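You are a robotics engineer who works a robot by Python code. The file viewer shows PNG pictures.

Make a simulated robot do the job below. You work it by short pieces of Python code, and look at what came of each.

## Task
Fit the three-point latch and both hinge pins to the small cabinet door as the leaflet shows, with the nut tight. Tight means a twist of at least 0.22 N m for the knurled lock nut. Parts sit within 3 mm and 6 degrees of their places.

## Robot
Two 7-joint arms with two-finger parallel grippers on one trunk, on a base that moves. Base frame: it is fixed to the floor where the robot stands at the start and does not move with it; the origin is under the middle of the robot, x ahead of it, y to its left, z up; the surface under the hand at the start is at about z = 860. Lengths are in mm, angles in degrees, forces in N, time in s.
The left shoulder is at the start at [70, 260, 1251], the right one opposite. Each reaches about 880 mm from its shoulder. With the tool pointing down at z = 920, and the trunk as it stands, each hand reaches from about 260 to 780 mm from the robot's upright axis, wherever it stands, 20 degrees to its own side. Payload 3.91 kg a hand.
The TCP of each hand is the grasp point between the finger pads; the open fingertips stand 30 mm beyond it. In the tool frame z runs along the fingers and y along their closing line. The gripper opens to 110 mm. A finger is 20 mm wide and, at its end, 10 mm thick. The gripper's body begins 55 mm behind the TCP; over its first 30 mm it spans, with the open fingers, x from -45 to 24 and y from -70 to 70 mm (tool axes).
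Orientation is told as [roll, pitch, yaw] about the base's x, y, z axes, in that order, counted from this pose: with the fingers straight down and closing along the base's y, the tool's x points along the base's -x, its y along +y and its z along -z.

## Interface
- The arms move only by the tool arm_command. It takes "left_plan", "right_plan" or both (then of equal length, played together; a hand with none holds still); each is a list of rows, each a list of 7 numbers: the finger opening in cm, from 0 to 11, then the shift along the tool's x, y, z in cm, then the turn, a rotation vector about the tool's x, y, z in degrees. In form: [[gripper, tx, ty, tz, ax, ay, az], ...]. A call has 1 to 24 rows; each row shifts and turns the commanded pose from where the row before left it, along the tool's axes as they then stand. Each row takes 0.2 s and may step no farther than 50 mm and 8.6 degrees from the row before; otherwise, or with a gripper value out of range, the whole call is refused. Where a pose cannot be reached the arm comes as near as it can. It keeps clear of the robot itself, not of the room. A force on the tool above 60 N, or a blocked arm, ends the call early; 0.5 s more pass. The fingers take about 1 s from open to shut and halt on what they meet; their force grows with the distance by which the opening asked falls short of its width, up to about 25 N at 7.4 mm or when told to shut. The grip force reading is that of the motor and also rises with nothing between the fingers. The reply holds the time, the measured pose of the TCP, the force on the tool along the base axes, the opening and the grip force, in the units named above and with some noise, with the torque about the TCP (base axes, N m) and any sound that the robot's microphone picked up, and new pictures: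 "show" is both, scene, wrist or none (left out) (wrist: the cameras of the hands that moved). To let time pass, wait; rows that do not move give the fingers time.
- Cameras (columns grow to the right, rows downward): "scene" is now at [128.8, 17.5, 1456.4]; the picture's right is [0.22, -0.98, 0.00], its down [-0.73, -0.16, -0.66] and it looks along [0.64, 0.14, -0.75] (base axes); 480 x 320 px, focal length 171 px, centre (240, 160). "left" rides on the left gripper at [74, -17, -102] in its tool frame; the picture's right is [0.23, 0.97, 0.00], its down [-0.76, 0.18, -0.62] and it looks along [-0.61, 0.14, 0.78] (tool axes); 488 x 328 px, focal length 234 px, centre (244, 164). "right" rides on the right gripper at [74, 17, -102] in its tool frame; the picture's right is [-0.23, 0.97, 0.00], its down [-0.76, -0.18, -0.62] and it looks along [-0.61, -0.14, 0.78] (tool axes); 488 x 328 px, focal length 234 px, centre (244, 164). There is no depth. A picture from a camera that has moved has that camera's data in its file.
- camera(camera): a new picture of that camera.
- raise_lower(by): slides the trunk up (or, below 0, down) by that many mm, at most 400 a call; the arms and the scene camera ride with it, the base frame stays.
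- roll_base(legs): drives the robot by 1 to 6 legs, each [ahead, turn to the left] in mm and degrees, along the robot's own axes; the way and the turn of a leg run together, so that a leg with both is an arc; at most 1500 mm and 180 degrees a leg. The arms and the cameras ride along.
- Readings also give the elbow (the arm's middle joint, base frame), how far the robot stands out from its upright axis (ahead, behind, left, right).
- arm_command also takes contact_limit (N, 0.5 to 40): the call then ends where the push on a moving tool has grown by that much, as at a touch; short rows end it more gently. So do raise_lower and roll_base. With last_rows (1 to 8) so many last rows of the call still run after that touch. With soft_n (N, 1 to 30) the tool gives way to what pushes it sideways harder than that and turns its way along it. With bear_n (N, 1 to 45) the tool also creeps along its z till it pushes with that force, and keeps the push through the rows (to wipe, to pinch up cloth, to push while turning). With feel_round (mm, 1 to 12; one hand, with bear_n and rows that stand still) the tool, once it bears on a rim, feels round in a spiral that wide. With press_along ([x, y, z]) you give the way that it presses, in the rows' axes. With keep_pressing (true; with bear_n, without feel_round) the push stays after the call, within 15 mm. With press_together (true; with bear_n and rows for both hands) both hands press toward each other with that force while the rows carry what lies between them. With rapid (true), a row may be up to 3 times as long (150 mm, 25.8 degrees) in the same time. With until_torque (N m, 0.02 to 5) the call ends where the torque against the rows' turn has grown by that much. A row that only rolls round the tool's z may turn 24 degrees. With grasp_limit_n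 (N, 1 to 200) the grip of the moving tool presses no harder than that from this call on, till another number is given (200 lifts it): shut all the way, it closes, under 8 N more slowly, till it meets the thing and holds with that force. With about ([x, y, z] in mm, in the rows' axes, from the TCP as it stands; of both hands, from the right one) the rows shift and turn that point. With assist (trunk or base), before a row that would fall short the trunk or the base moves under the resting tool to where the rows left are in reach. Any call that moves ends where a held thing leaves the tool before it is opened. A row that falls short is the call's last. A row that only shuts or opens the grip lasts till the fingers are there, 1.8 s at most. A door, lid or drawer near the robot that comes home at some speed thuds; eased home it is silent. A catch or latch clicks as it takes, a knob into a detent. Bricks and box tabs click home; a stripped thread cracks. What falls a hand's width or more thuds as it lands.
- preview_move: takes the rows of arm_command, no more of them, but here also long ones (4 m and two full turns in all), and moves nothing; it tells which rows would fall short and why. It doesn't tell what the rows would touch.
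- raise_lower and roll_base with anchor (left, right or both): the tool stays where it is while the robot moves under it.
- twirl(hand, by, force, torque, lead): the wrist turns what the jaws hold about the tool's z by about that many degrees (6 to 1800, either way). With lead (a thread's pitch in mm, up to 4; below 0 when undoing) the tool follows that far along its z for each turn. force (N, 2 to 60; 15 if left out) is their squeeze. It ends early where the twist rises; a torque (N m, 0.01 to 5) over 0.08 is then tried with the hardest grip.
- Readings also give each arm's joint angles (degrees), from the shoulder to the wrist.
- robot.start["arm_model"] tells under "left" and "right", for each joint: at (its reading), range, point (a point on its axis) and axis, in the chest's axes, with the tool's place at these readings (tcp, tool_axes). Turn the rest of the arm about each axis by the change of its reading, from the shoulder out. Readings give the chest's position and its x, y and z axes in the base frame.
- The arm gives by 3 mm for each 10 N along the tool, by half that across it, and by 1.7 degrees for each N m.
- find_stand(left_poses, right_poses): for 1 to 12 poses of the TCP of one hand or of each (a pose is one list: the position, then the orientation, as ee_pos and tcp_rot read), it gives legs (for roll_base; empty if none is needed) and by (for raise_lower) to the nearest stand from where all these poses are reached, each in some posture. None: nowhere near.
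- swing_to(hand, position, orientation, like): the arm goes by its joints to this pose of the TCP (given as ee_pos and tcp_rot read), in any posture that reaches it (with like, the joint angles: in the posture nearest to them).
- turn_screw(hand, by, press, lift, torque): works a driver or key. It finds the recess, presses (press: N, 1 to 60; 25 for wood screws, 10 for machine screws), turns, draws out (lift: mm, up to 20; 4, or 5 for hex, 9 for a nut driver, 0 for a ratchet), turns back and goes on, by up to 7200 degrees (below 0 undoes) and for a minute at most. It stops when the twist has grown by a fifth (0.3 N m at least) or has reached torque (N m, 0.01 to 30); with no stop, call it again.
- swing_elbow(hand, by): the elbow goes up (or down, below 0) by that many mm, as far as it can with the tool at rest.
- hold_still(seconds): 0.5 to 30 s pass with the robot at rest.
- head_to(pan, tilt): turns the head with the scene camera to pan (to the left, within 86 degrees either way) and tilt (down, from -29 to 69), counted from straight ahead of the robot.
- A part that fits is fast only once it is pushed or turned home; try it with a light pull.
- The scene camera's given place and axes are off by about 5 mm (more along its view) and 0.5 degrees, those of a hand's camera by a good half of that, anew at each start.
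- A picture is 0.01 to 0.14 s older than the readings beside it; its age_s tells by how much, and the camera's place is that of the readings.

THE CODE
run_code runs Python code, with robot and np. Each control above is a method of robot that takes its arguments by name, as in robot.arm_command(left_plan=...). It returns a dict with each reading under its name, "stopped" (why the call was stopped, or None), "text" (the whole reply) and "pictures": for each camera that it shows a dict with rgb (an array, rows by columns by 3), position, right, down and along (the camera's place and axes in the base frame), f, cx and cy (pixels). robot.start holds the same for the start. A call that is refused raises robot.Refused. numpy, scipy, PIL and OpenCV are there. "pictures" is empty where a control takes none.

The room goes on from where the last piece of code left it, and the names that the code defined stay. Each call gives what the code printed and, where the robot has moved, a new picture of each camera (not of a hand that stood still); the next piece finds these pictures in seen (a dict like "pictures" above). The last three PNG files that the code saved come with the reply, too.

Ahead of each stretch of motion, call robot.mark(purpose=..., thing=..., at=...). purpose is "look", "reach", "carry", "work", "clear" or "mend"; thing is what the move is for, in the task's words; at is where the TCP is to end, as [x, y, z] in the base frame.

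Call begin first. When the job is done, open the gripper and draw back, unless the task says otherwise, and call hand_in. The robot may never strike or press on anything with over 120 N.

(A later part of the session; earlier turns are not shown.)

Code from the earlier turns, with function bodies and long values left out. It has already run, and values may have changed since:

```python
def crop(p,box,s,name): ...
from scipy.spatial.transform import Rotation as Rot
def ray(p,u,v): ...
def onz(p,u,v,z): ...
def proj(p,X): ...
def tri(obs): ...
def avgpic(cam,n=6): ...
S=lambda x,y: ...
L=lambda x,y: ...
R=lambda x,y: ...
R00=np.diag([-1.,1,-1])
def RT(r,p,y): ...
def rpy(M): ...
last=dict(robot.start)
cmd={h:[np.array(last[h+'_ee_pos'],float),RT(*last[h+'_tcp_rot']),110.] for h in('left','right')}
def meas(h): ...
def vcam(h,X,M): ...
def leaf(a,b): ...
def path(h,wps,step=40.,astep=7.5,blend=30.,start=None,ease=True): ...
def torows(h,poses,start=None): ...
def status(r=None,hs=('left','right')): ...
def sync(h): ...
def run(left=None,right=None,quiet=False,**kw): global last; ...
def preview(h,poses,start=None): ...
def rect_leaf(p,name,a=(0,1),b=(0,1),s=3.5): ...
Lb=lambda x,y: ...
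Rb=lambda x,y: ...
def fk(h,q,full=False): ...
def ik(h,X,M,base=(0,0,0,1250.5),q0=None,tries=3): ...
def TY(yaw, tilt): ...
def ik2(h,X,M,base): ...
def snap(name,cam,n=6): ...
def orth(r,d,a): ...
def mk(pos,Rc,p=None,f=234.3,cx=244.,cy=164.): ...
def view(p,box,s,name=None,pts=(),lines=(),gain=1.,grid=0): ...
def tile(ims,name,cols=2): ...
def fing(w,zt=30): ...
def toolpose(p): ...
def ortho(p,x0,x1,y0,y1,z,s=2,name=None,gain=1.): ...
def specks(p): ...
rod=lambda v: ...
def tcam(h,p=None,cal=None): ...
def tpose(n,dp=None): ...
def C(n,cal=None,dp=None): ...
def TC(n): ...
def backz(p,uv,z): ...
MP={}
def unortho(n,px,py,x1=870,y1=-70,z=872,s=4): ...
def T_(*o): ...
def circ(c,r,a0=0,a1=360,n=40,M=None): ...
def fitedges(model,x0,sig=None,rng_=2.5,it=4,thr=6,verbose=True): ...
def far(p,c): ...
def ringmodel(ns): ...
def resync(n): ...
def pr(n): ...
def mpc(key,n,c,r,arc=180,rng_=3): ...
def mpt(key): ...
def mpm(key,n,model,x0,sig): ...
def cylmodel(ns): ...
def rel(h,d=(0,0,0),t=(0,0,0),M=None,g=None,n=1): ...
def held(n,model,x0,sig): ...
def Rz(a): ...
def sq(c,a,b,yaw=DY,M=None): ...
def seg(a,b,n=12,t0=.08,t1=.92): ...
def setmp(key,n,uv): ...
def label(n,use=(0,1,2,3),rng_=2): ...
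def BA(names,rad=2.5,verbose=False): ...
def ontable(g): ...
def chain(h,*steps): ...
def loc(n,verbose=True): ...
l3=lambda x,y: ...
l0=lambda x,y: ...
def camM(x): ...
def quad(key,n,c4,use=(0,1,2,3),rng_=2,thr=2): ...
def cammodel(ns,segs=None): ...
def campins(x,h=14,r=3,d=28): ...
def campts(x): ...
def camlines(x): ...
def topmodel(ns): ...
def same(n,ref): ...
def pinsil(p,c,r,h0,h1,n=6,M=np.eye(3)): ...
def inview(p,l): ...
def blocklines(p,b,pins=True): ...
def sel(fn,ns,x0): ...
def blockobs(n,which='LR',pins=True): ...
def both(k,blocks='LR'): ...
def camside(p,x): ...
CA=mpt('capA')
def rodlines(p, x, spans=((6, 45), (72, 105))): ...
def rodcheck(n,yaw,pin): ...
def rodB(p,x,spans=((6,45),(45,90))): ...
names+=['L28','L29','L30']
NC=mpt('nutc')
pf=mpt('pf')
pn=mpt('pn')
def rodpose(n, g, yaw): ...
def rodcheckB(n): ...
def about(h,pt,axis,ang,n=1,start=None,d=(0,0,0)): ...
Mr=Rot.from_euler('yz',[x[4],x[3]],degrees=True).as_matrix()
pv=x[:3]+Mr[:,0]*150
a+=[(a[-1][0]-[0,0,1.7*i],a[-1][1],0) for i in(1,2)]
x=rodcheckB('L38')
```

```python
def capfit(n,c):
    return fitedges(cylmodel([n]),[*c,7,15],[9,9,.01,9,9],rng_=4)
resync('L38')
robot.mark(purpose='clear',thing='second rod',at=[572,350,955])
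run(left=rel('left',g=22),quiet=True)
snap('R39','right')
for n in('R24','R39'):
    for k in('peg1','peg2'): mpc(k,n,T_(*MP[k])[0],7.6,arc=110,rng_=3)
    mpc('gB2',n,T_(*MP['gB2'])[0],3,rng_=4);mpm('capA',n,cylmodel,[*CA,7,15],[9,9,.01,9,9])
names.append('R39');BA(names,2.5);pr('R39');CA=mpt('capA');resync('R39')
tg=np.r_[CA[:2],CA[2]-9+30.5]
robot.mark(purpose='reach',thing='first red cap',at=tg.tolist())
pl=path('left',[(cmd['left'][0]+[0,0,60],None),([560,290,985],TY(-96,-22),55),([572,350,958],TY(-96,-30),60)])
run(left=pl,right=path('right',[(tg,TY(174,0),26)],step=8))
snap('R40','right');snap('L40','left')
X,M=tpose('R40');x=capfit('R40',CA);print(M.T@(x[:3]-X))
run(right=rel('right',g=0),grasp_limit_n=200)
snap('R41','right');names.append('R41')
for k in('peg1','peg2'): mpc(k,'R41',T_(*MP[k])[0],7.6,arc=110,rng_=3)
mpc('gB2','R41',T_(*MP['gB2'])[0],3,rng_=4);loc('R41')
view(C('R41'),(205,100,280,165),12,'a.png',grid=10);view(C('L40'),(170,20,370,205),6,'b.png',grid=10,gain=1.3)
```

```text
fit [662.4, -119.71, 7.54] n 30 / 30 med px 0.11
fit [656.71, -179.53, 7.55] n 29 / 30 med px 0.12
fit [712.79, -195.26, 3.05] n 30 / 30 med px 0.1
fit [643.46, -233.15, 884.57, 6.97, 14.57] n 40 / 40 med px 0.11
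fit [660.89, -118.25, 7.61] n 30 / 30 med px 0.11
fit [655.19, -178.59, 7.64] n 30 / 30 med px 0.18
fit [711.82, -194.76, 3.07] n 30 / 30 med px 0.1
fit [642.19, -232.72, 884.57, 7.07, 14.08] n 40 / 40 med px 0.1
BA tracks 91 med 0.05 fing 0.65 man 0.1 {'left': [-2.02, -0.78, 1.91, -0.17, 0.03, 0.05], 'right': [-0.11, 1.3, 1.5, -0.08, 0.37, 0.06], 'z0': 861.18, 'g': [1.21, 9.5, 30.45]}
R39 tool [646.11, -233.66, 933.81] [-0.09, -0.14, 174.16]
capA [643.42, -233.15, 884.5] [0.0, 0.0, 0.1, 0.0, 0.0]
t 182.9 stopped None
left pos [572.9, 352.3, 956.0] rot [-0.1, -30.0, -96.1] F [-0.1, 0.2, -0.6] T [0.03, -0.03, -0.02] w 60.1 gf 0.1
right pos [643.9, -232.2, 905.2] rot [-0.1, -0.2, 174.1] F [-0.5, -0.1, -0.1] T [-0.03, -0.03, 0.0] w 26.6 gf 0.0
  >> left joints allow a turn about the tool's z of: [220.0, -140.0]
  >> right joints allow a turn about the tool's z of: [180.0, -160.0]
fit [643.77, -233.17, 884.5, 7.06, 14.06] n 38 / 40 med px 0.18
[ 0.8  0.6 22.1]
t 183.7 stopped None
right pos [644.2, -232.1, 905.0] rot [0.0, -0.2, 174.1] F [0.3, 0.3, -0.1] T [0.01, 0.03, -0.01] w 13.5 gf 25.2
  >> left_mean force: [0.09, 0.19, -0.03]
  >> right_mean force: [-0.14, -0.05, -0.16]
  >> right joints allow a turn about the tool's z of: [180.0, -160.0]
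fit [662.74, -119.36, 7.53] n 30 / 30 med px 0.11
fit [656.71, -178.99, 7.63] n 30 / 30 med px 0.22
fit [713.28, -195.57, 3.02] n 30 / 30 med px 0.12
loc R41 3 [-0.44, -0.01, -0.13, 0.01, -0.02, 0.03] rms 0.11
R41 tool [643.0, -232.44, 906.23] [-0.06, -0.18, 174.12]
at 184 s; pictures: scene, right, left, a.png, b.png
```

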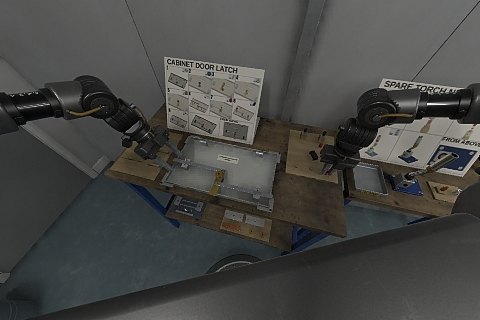

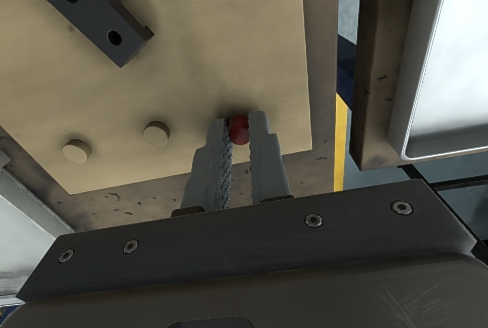

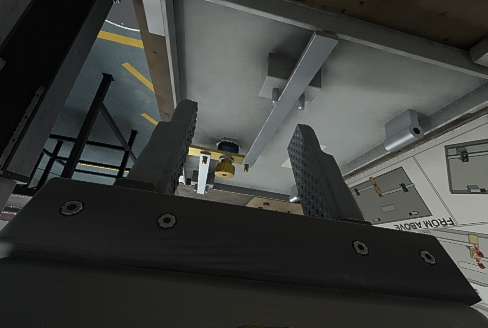

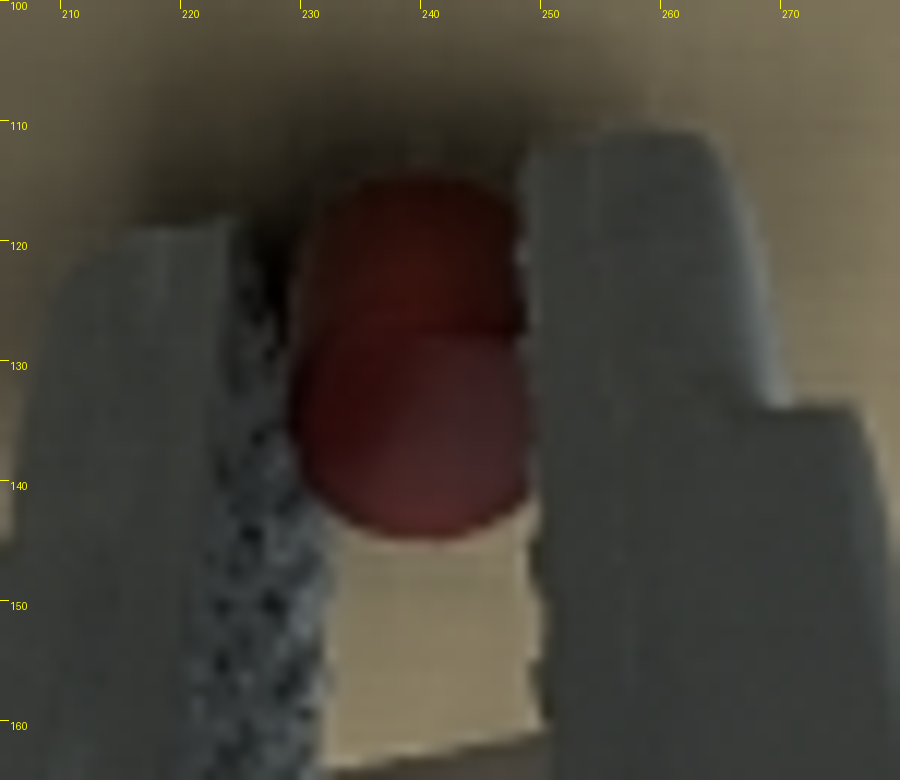

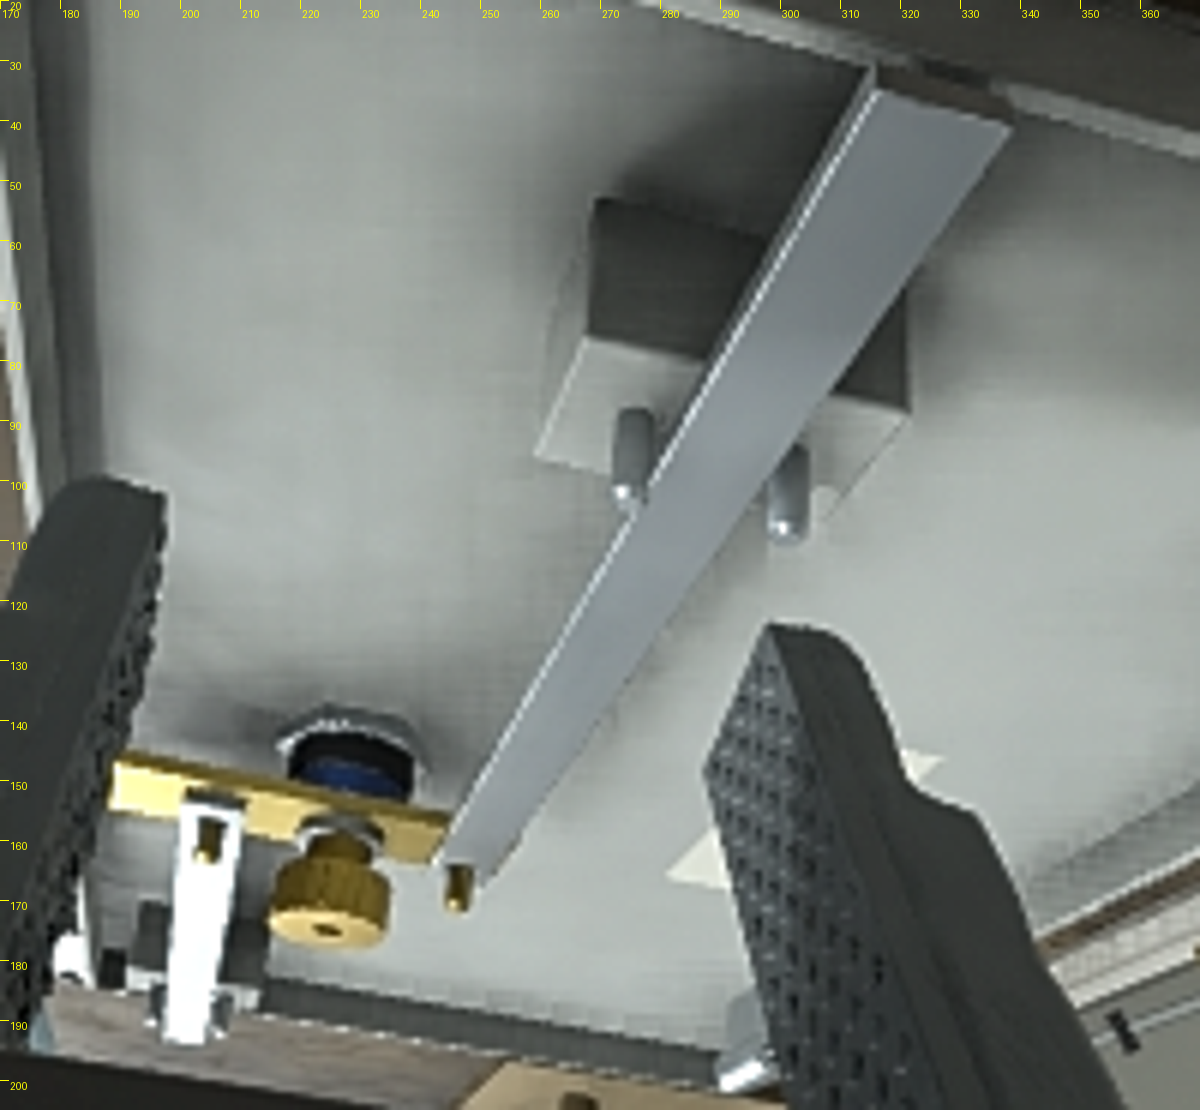

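```python
setmp('lab0','L40',(170+948/6,20+759/6));setmp('lab2','L40',(170+663/6,20+878/6));setmp('nutc','L40',(170+327/6,20+930/6));blockobs('L40','L');loc('L40')
def capheld(ns):
    def m(x):
        p=C(ns[0]);a=far(p,x);return [(p,circ(x[:3],x[3],a-80,a+50,20)),(p,circ([x[0],x[1],x[2]-x[4]],x[3],a+130,a+250,20))]
    return m
X,M=tpose('R41');x=held('R41',capheld,[0,0,CA[2]-X[2],7,14.5],[9,9,.01,.05,3]);co=x[:3]
resync('R41')
tg=np.r_[pn[:2],905.5+15]-Rz(174)@co
robot.mark(purpose='carry',thing='first red cap',at=tg.tolist())
prr=path('right',[(cmd['right'][0]+[0,0,60],None),(tg+[0,0,32],TY(174,0)),(tg,None)],step=35);prr+=[prr[-1]]*2
run(right=prr)
LREF='L40'
def capcheck(k,pin):
    n='R%d'%k;snap(n,'right');snap('L%d'%k,'left');same('L%d'%k,LREF)
    blockobs(n,'LR',False)
    try: mpc('nutc',n,NC,3.1,rng_=4)
    except Exception as e:print(e)
    loc(n);X,M=tpose(n);c=X+M@R00@(co-[0,0,15]);print('cap bottom',c.round(2),'to pin',(pin-c).round(2))
    u,v=proj(C('L%d'%k),pin)
    tile([view(C(n),(205,70,280,165),10,grid=10,gain=1.2,lines=[circ(np.r_[pin[:2],891],3.5),circ(c,7)]),view(C('L%d'%k),(u-22,v-18,u+22,v+22),20,grid=10,gain=1.3,lines=[[pin,pin+[0,0,15]],circ(c,7)])],'a.png');return c
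c=capcheck(42,pn)
```

```text
loc L40 4 [-0.09, -1.24, 0.15, -0.05, 0.08, 0.02] rms 0.21
L40 tool [571.57, 350.37, 956.5] [-0.15, -29.97, -96.08]
fit [-0.71, -0.04, -21.74, 7.0, 14.17] n 39 / 40 med px 0.11
t 187.8 stopped None
right pos [529.4, 177.6, 940.0] rot [-0.1, 0.3, 174.0] F [-0.6, -1.2, 0.3] T [-0.01, 0.0, -0.02] w 13.5 gf 25.0
  >> left_mean force: [-0.08, -0.11, 0.17]
  >> right_mean force: [-0.03, -0.17, -0.38]
  >> right joints allow a turn about the tool's z of: [130.0, -220.0]
fit [556.34, 176.32, 3.24] n 30 / 30 med px 0.09
loc R42 3 [-0.67, -1.35, -1.15, 0.01, 0.03, -0.0] rms 0.07
R42 tool [527.75, 177.28, 941.54] [-0.07, 0.23, 174.16]
cap bottom [528.6 177.3 904.8] to pin [-0.3  0.8 -4.1]
at 188 s; pictures: scene, right, a.png
```

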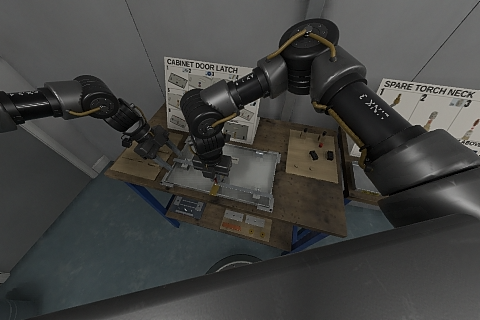

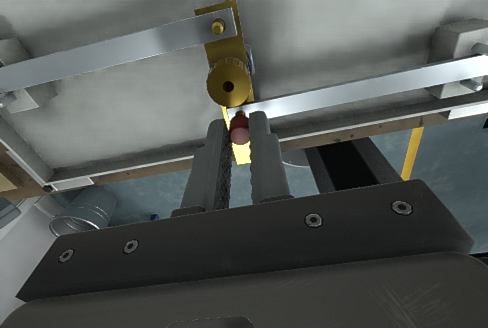

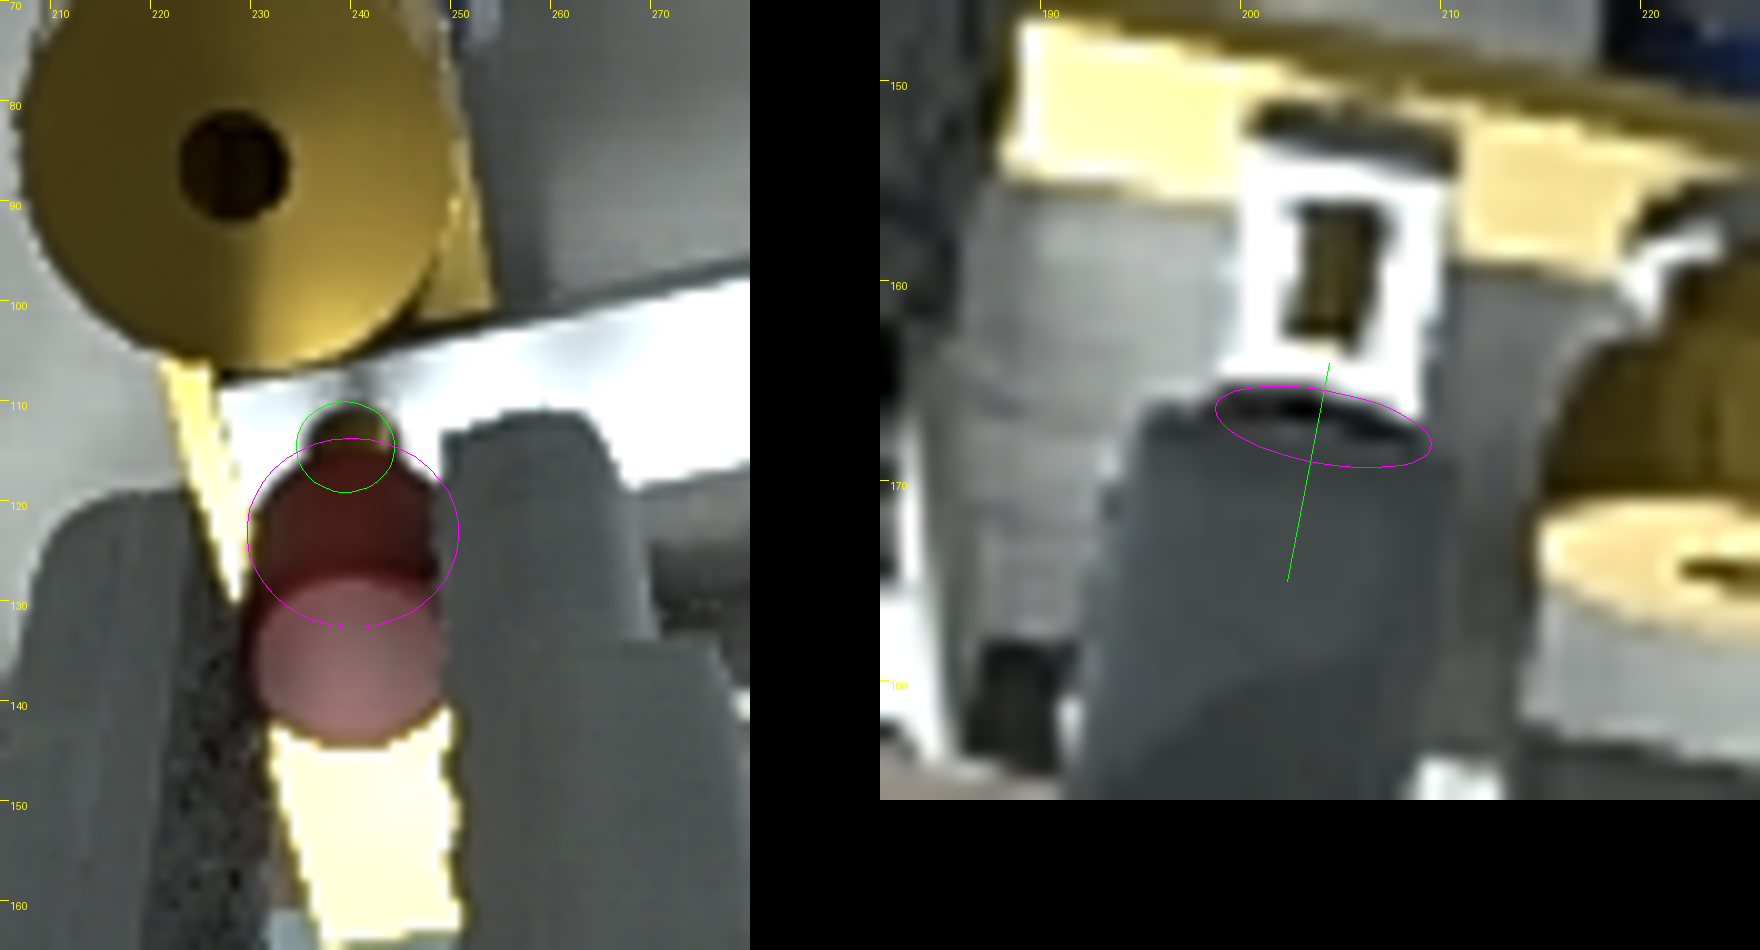

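```python
resync('R42')
run(right=chain('right',dict(d=(-.5,.3,-2)),dict(d=(0,0,-11),n=7)),contact_limit=3)
c=capcheck(43,pn)
```

```text
t 189.8 stopped None
right pos [528.4, 178.8, 927.0] rot [-0.1, 0.2, 174.0] F [0.0, -0.1, 1.7] T [0.01, 0.0, 0.02] w 13.5 gf 25.2
  >> right joints allow a turn about the tool's z of: [130.0, -220.0]
fit [556.64, 174.16, 3.23] n 30 / 30 med px 0.1
loc R43 2 [-0.63, 0.73, -0.24, -0.01, 0.02, -0.2] rms 0.04
R43 tool [527.85, 178.62, 928.84] [-0.02, 0.24, 174.02]
cap bottom [528.7 178.6 892.1] to pin [-0.4 -0.5  8.6]
at 190 s; pictures: scene, right, a.png
```

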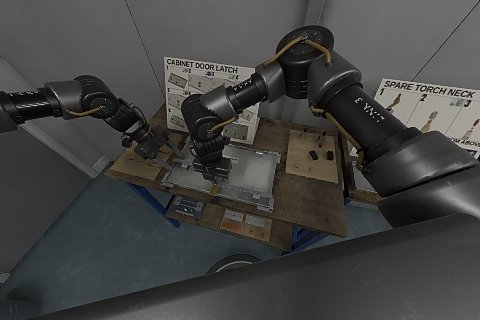

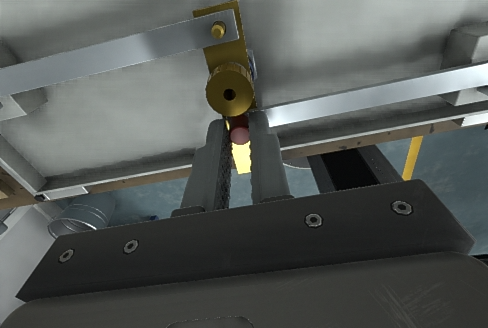

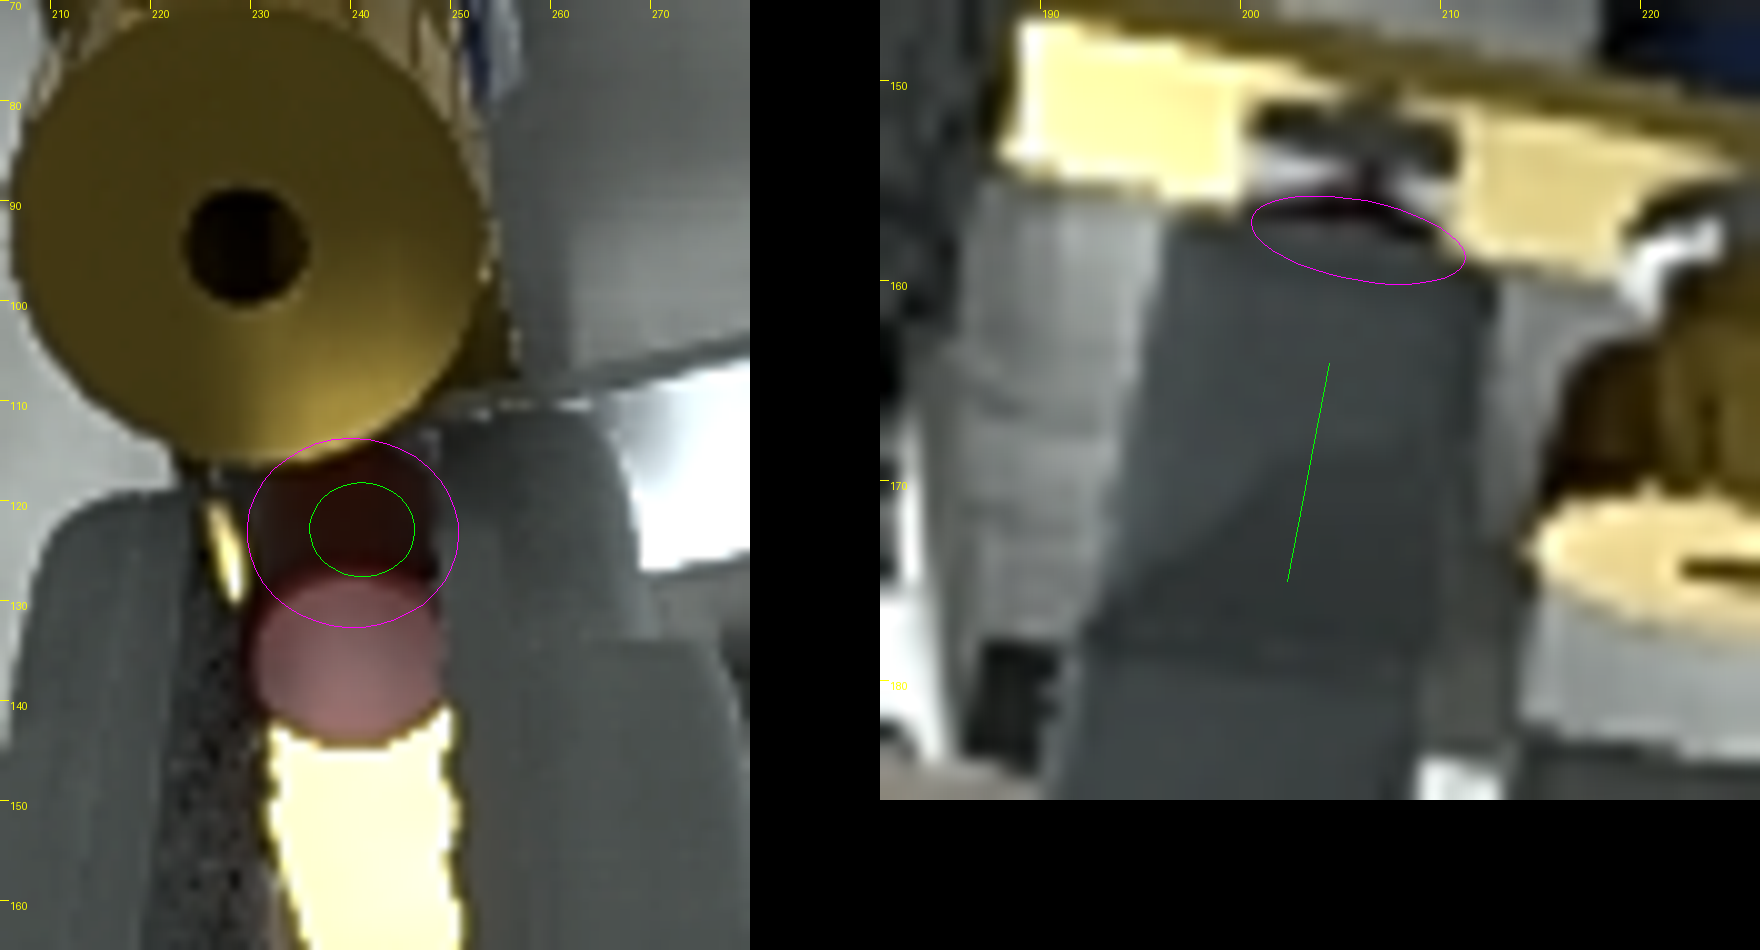

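```python
resync('R43')
robot.mark(purpose='work',thing='first red cap',at=[527.8,178.3,927])
r=run(right=chain('right',dict(d=(-.1,-.3,0)),dict(n=6)),bear_n=18);print(r['text'])
c=capcheck(44,pn)
```

```text
t 191.4 stopped None
right pos [529.4, 178.1, 924.9] rot [-0.1, 0.4, 174.0] F [-0.3, -2.6, 16.1] T [-0.08, 0.03, 0.03] w 14.0 gf 25.1
  >> left_mean force: [-0.1, -0.23, 0.21]
  >> right_mean force: [0.49, -1.7, 15.02]
  >> right joints allow a turn about the tool's z of: [130.0, -220.0]
  >> heard: snap
t: 191.4
left_ee_pos: [572.1, 352.2, 957.5]
left_tcp_rot: [0.0, -29.9, -96.1]
left_wrist_force: [0.0, -0.6, -0.1]
left_mean force: [-0.1, -0.23, 0.21]
left_torque: [0.0, 0.01, -0.02]
left_grip_width: 60.1
left_grasp_force: 0.1
left_joint angles: [96.2, 29.5, -113.7, 88.4, -51.4, 30.6, 38.3]
left_elbow: [365.6, 561.0, 1274.7]
right_ee_pos: [529.4, 178.1, 924.9]
right_tcp_rot: [-0.1, 0.4, 174.0]
right_wrist_force: [-0.3, -2.6, 16.1]
right_mean force: [0.49, -1.7, 15.02]
right_torque: [-0.08, 0.03, 0.03]
right_grip_width: 14.0
right_grasp_force: 25.1
right_joint angles: [96.3, -3.3, -111.2, 100.3, -67.8, 2.1, 39.0]
right_elbow: [612.6, -18.7, 1276.9]
right joints allow a turn about the tool's z of: [130.0, -220.0]
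trunk travel left (down, up): [-758.0, 182.0]
robot x, y, heading: [127.1, 24.3, 19.9]
stands out: [636.0, 284.0, 502.0, 323.0]
chest position: [122.7, 21.0, 1248.0]
chest axes: [[0.9383, 0.3457, 0.0011], [-0.3457, 0.9383, 0.0002], [-0.001, -0.0005, 1.0]]
head pan, tilt: [-12.0, 54.0]
heard: snap
fit [555.6, 175.4, 3.23] n 30 / 30 med px 0.11
loc R44 2 [0.57, -0.63, 0.26, -0.05, 0.02, -0.14] rms 0.05
R44 tool [527.47, 178.32, 925.74] [-0.11, 0.34, 174.04]
cap bottom [528.4 178.3 889. ] to pin [-0.1 -0.3 11.7]
at 191 s; pictures: scene, right, a.png
```

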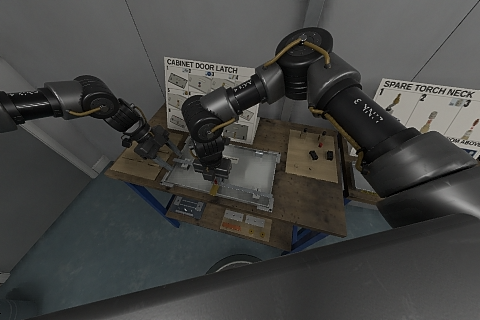

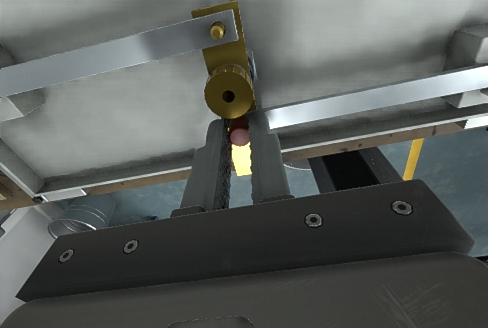

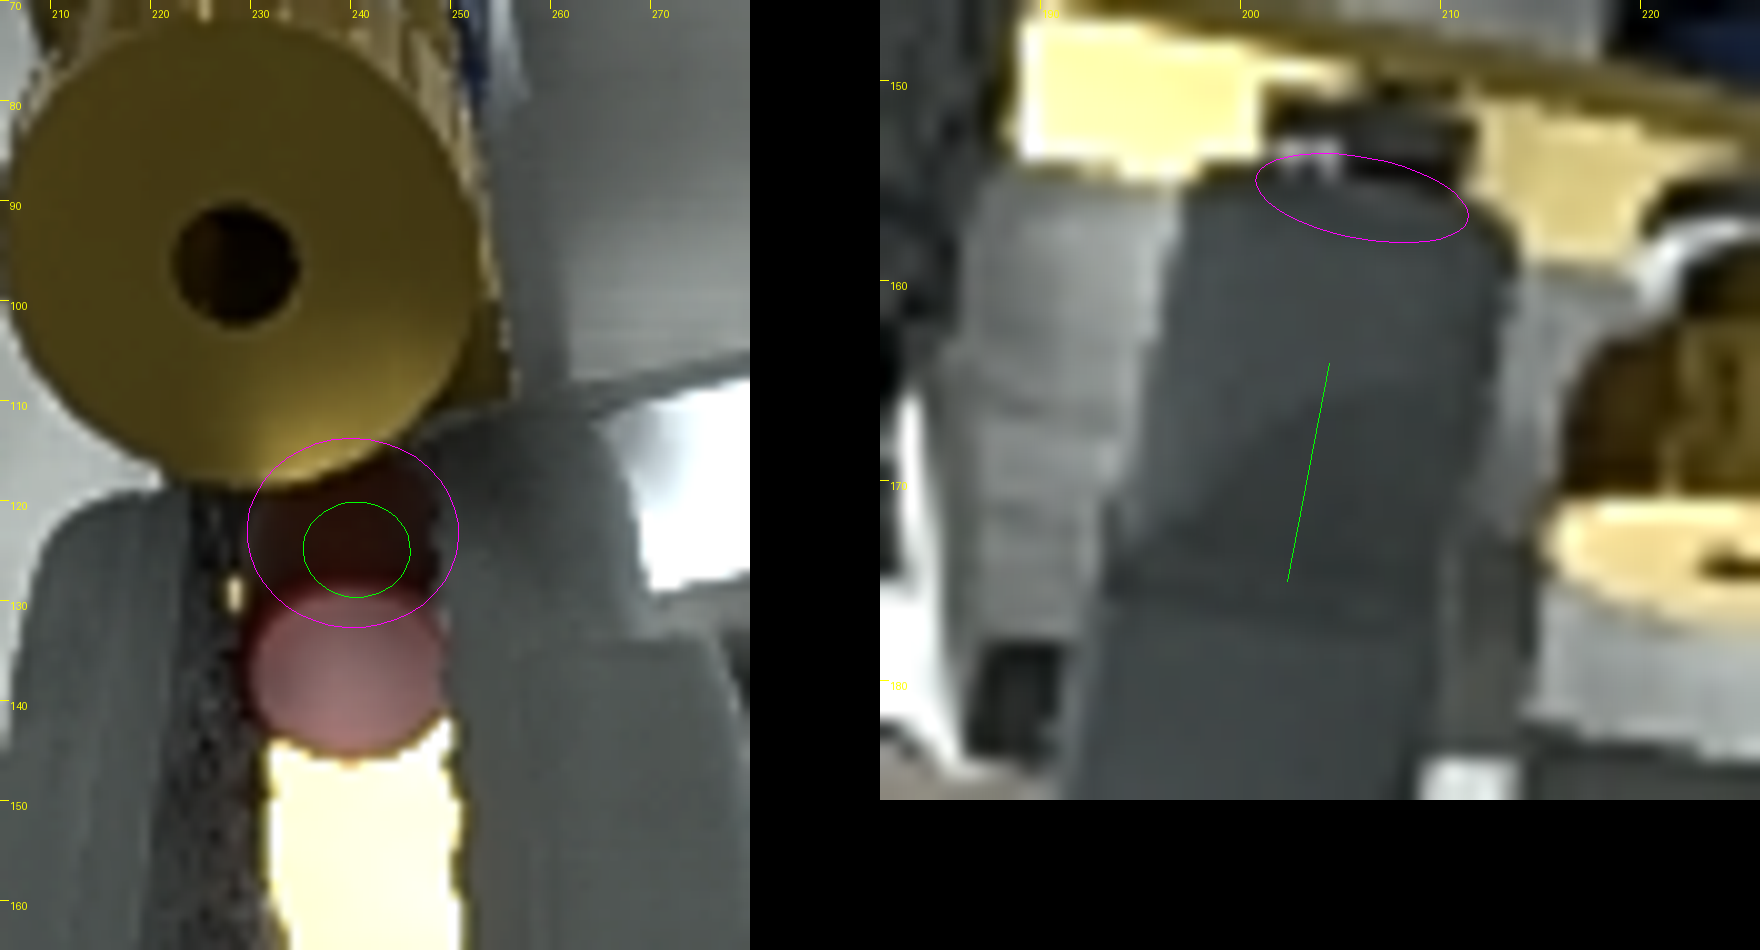

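```python
def pull(h='right',ax=None,want=2.5,k=.34,maxup=9):
    """ease back along ax until the mean force along it is a light pull"""
    ax=np.array([0,0,1.]) if ax is None else np.array(ax,float);tot=0
    F=np.dot(last[h+'_mean force'],ax)
    for i in range(3):
        s=min(max((F+want)*k,.6),maxup-tot);tot+=s
        r=run(**{h:chain(h,dict(d=ax*s,n=2 if s>2 else 1),dict(n=3))},quiet=True)
        F=np.dot(r[h+'_mean force'],ax);print('back',round(tot,1),'F',np.round(r[h+'_mean force'],2).tolist(),r[h+'_ee_pos'],r.get('heard'),r['stopped'])
        if F<-want*.6 or tot>=maxup:break
    return F
pull()
c=capcheck(45,pn)
```

```text
back 6.0 F [-0.34, -1.06, 2.85] [529.5, 178.3, 925.0] None None
back 7.8 F [-2.39, -0.84, -2.49] [529.7, 178.3, 925.0] None None
fit [556.27, 173.68, 3.21] n 30 / 30 med px 0.1
loc R45 2 [-0.09, 1.09, 0.26, -0.03, 0.02, -0.16] rms 0.04
R45 tool [527.77, 178.57, 925.79] [0.04, 0.11, 174.04]
cap bottom [528.5 178.5 889. ] to pin [-0.2 -0.4 11.6]
at 193 s; pictures: scene, a.png
```

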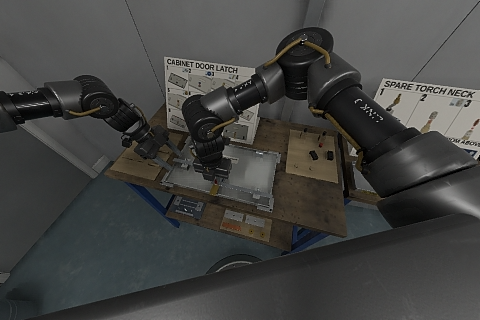

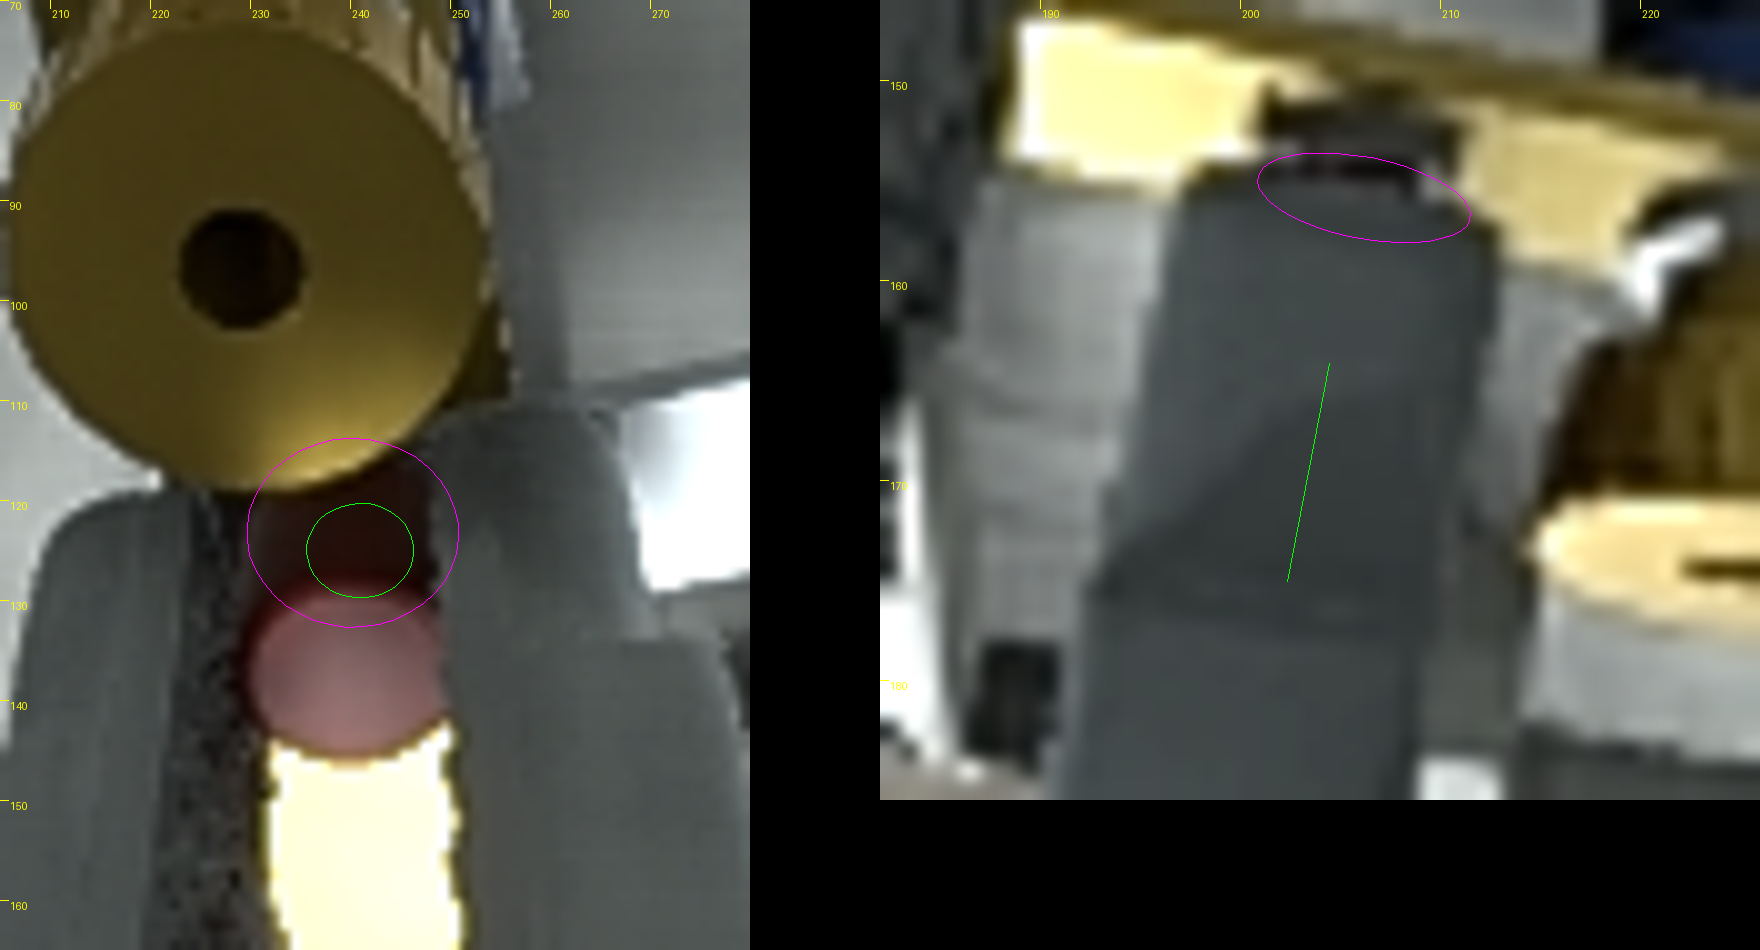

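```python
resync('R45');CB=mpt('capB')
robot.mark(purpose='clear',thing='first red cap',at=[528,178,975])
run(right=rel('right',g=24),quiet=True)
tg=np.r_[CB[:2],CB[2]-9+30.5]
robot.mark(purpose='reach',thing='second red cap',at=tg.tolist())
prr=path('right',[(cmd['right'][0]+[0,0,50],None),(tg+[0,0,68],TY(174,0),26),(tg+[0,0,16],None)],step=38,blend=25);prr+=[prr[-1]]*2
run(right=prr)
def boardloc(n,keys=('gA1','gA2','gB1','gB2')):
    snap(n,'right')
    for k in keys:
        c=T_(*MP[k])[0];uv=proj(C(n),c)
        if inview(C(n),circ(c,4)) and not(165<uv[0]<310 and uv[1]>100): mpc(k,n,c,3,rng_=4)
    names.append(n);BA(names,2.5);pr(n)
boardloc('R46');x=capfit('R46',CB);X,M=tpose('R46');print(M.T@(x[:3]-X))
```

```text
capB [785.36, -228.89, 884.41] [0.0, 0.2, 0.2, 0.0, 0.1, 0.0]
t 198.1 stopped None
right pos [787.4, -230.9, 920.9] rot [0.0, 0.0, 173.6] F [0.0, 0.3, -0.4] T [0.0, 0.01, 0.0] w 24.4 gf 0.0
  >> left_mean force: [0.02, 0.04, 0.17]
  >> right_mean force: [0.39, -0.25, -0.6]
  >> right joints allow a turn about the tool's z of: [210.0, -150.0]
BA tracks 94 med 0.05 fing 0.65 man 0.1 {'left': [-2.03, -0.78, 1.92, -0.17, 0.03, 0.05], 'right': [-0.14, 1.33, 1.51, -0.08, 0.37, 0.05], 'z0': 861.19, 'g': [1.2, 9.5, 30.45]}
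R46 tool [786.86, -230.65, 921.7] [-0.02, 0.02, 173.66]
fit [785.22, -228.9, 884.41, 7.03, 14.26] n 40 / 40 med px 0.09
[-1.8 -1.5 37.3]
at 198 s; pictures: scene, right
```

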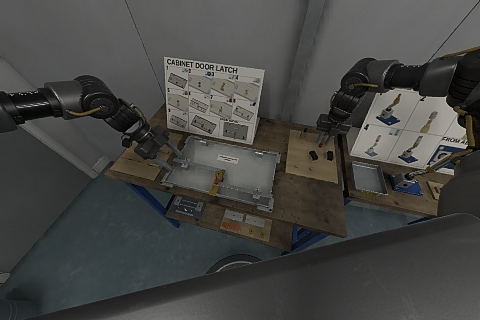

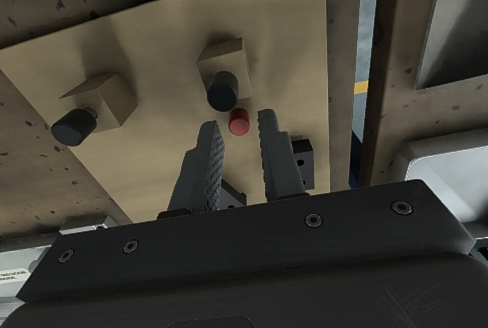

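```python
resync('R46')
tg=np.r_[x[:2]+[.2,-.3],CB[2]-9+30.5]
run(right=rel('right',d=tg-cmd['right'][0],M=TY(174,0),n=2)+[(tg,TY(174,0),24.5)],quiet=True)
run(right=rel('right',g=0))
boardloc('R47',());X,M=tpose('R47');zt=CB[2]-X[2];resync('R47')
tg=np.r_[pf[:2]-[.7,0],905.5+15-zt]
robot.mark(purpose='carry',thing='second red cap',at=tg.tolist())
prr=path('right',[(cmd['right'][0]+[-2,0,65],None),(tg+[0,0,32],TY(174,0)),(tg,None)],step=35,blend=22);prr+=[prr[-1]]*2
run(right=prr)
snap('R48','right');x=held('R48',capheld,[0,0,zt,7,14.5],[9,9,.01,.05,3]);co=x[:3]
def capcheck(k,pin):
    n='R%d'%k;snap(n,'right');snap('L%d'%k,'left');same('L%d'%k,LREF)
    blockobs(n,'LR',False)
    loc(n);X,M=tpose(n);c=X+M@R00@(co-[0,0,14.2]);print('cap bottom',c.round(2),'to pin',(pin-c).round(2))
    u,v=proj(C('L%d'%k),pin)
    tile([view(C(n),(205,85,280,165),11,grid=10,gain=1.2,lines=[circ(np.r_[pin[:2],891],3.),circ(c,7)]),view(C('L%d'%k),(u-22,v-18,u+22,v+22),20,grid=10,gain=1.3,lines=[[pin,pin+[0,0,15]],circ(c,7)])],'a.png');return c
c=capcheck(48,pf)
```

```text
t 200.0 stopped None
right pos [785.5, -228.6, 903.9] rot [-0.1, 0.0, 174.1] F [0.1, 0.0, 0.7] T [0.03, 0.03, 0.01] w 13.2 gf 25.1
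  >> left_mean force: [-0.02, 0.07, -0.1]
  >> right_mean force: [-0.14, -0.19, 0.14]
  >> right joints allow a turn about the tool's z of: [210.0, -150.0]
BA tracks 96 med 0.05 fing 0.64 man 0.1 {'left': [-2.04, -0.79, 1.91, -0.17, 0.04, 0.04], 'right': [-0.11, 1.34, 1.52, -0.09, 0.37, 0.05], 'z0': 861.19, 'g': [1.2, 9.5, 30.44]}
R47 tool [784.46, -229.41, 906.1] [-0.04, 0.07, 174.2]
t 204.0 stopped None
right pos [583.3, 173.7, 944.7] rot [-0.1, 0.0, 174.1] F [-0.2, 0.4, 0.6] T [-0.03, 0.0, -0.01] w 13.2 gf 24.9
  >> left_mean force: [0.12, -0.36, 0.0]
  >> right_mean force: [0.04, -0.09, -0.38]
  >> right joints allow a turn about the tool's z of: [140.0, -210.0]
fit [-1.34, 0.43, -21.69, 6.99, 13.24] n 36 / 40 med px 0.22
loc R48 2 [-0.68, -0.09, 0.81, 0.03, -0.0, 0.1] rms 0.03
R48 tool [582.6, 173.26, 945.71] [0.02, 0.06, 174.18]
cap bottom [583.9 172.7 909.8] to pin [-0.3 -1.6 -9.1]
at 204 s; pictures: scene, right, a.png
```

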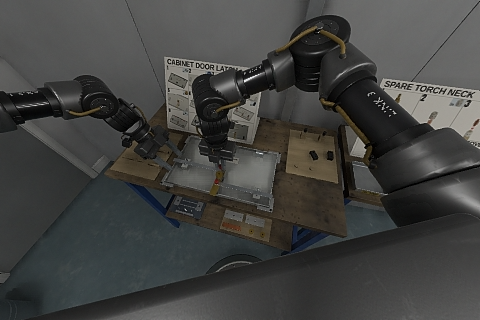

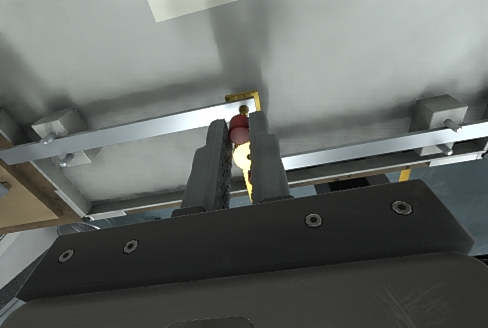

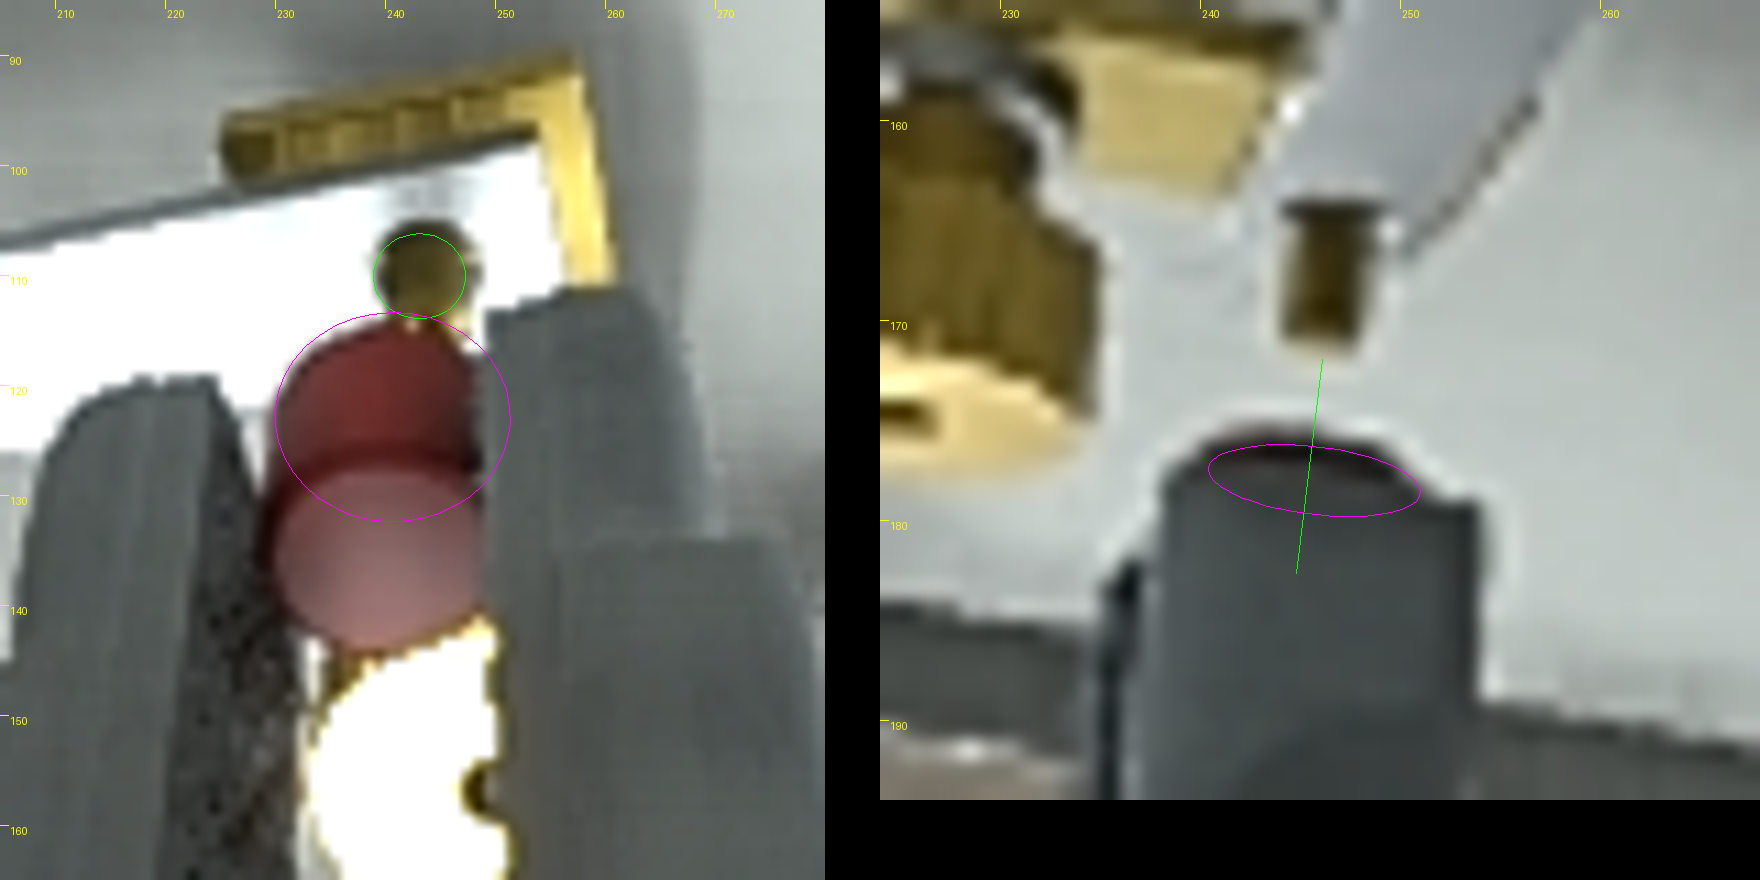

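```python
co=np.array([-1.0,-.3,zt]);resync('R48')
run(right=chain('right',dict(d=(0,-2.2,-3)),dict(d=(0,0,-3.3)),dict(n=2)),quiet=True)
c=capcheck(49,pf)
```

```text
loc R49 2 [0.74, -0.56, 0.05, -0.03, 0.0, -0.03] rms 0.02
R49 tool [583.29, 169.86, 938.43] [-0.01, -0.05, 174.16]
cap bottom [584.3 170.1 902.5] to pin [-0.7  1.  -1.8]
at 205 s; pictures: scene, right, a.png
```

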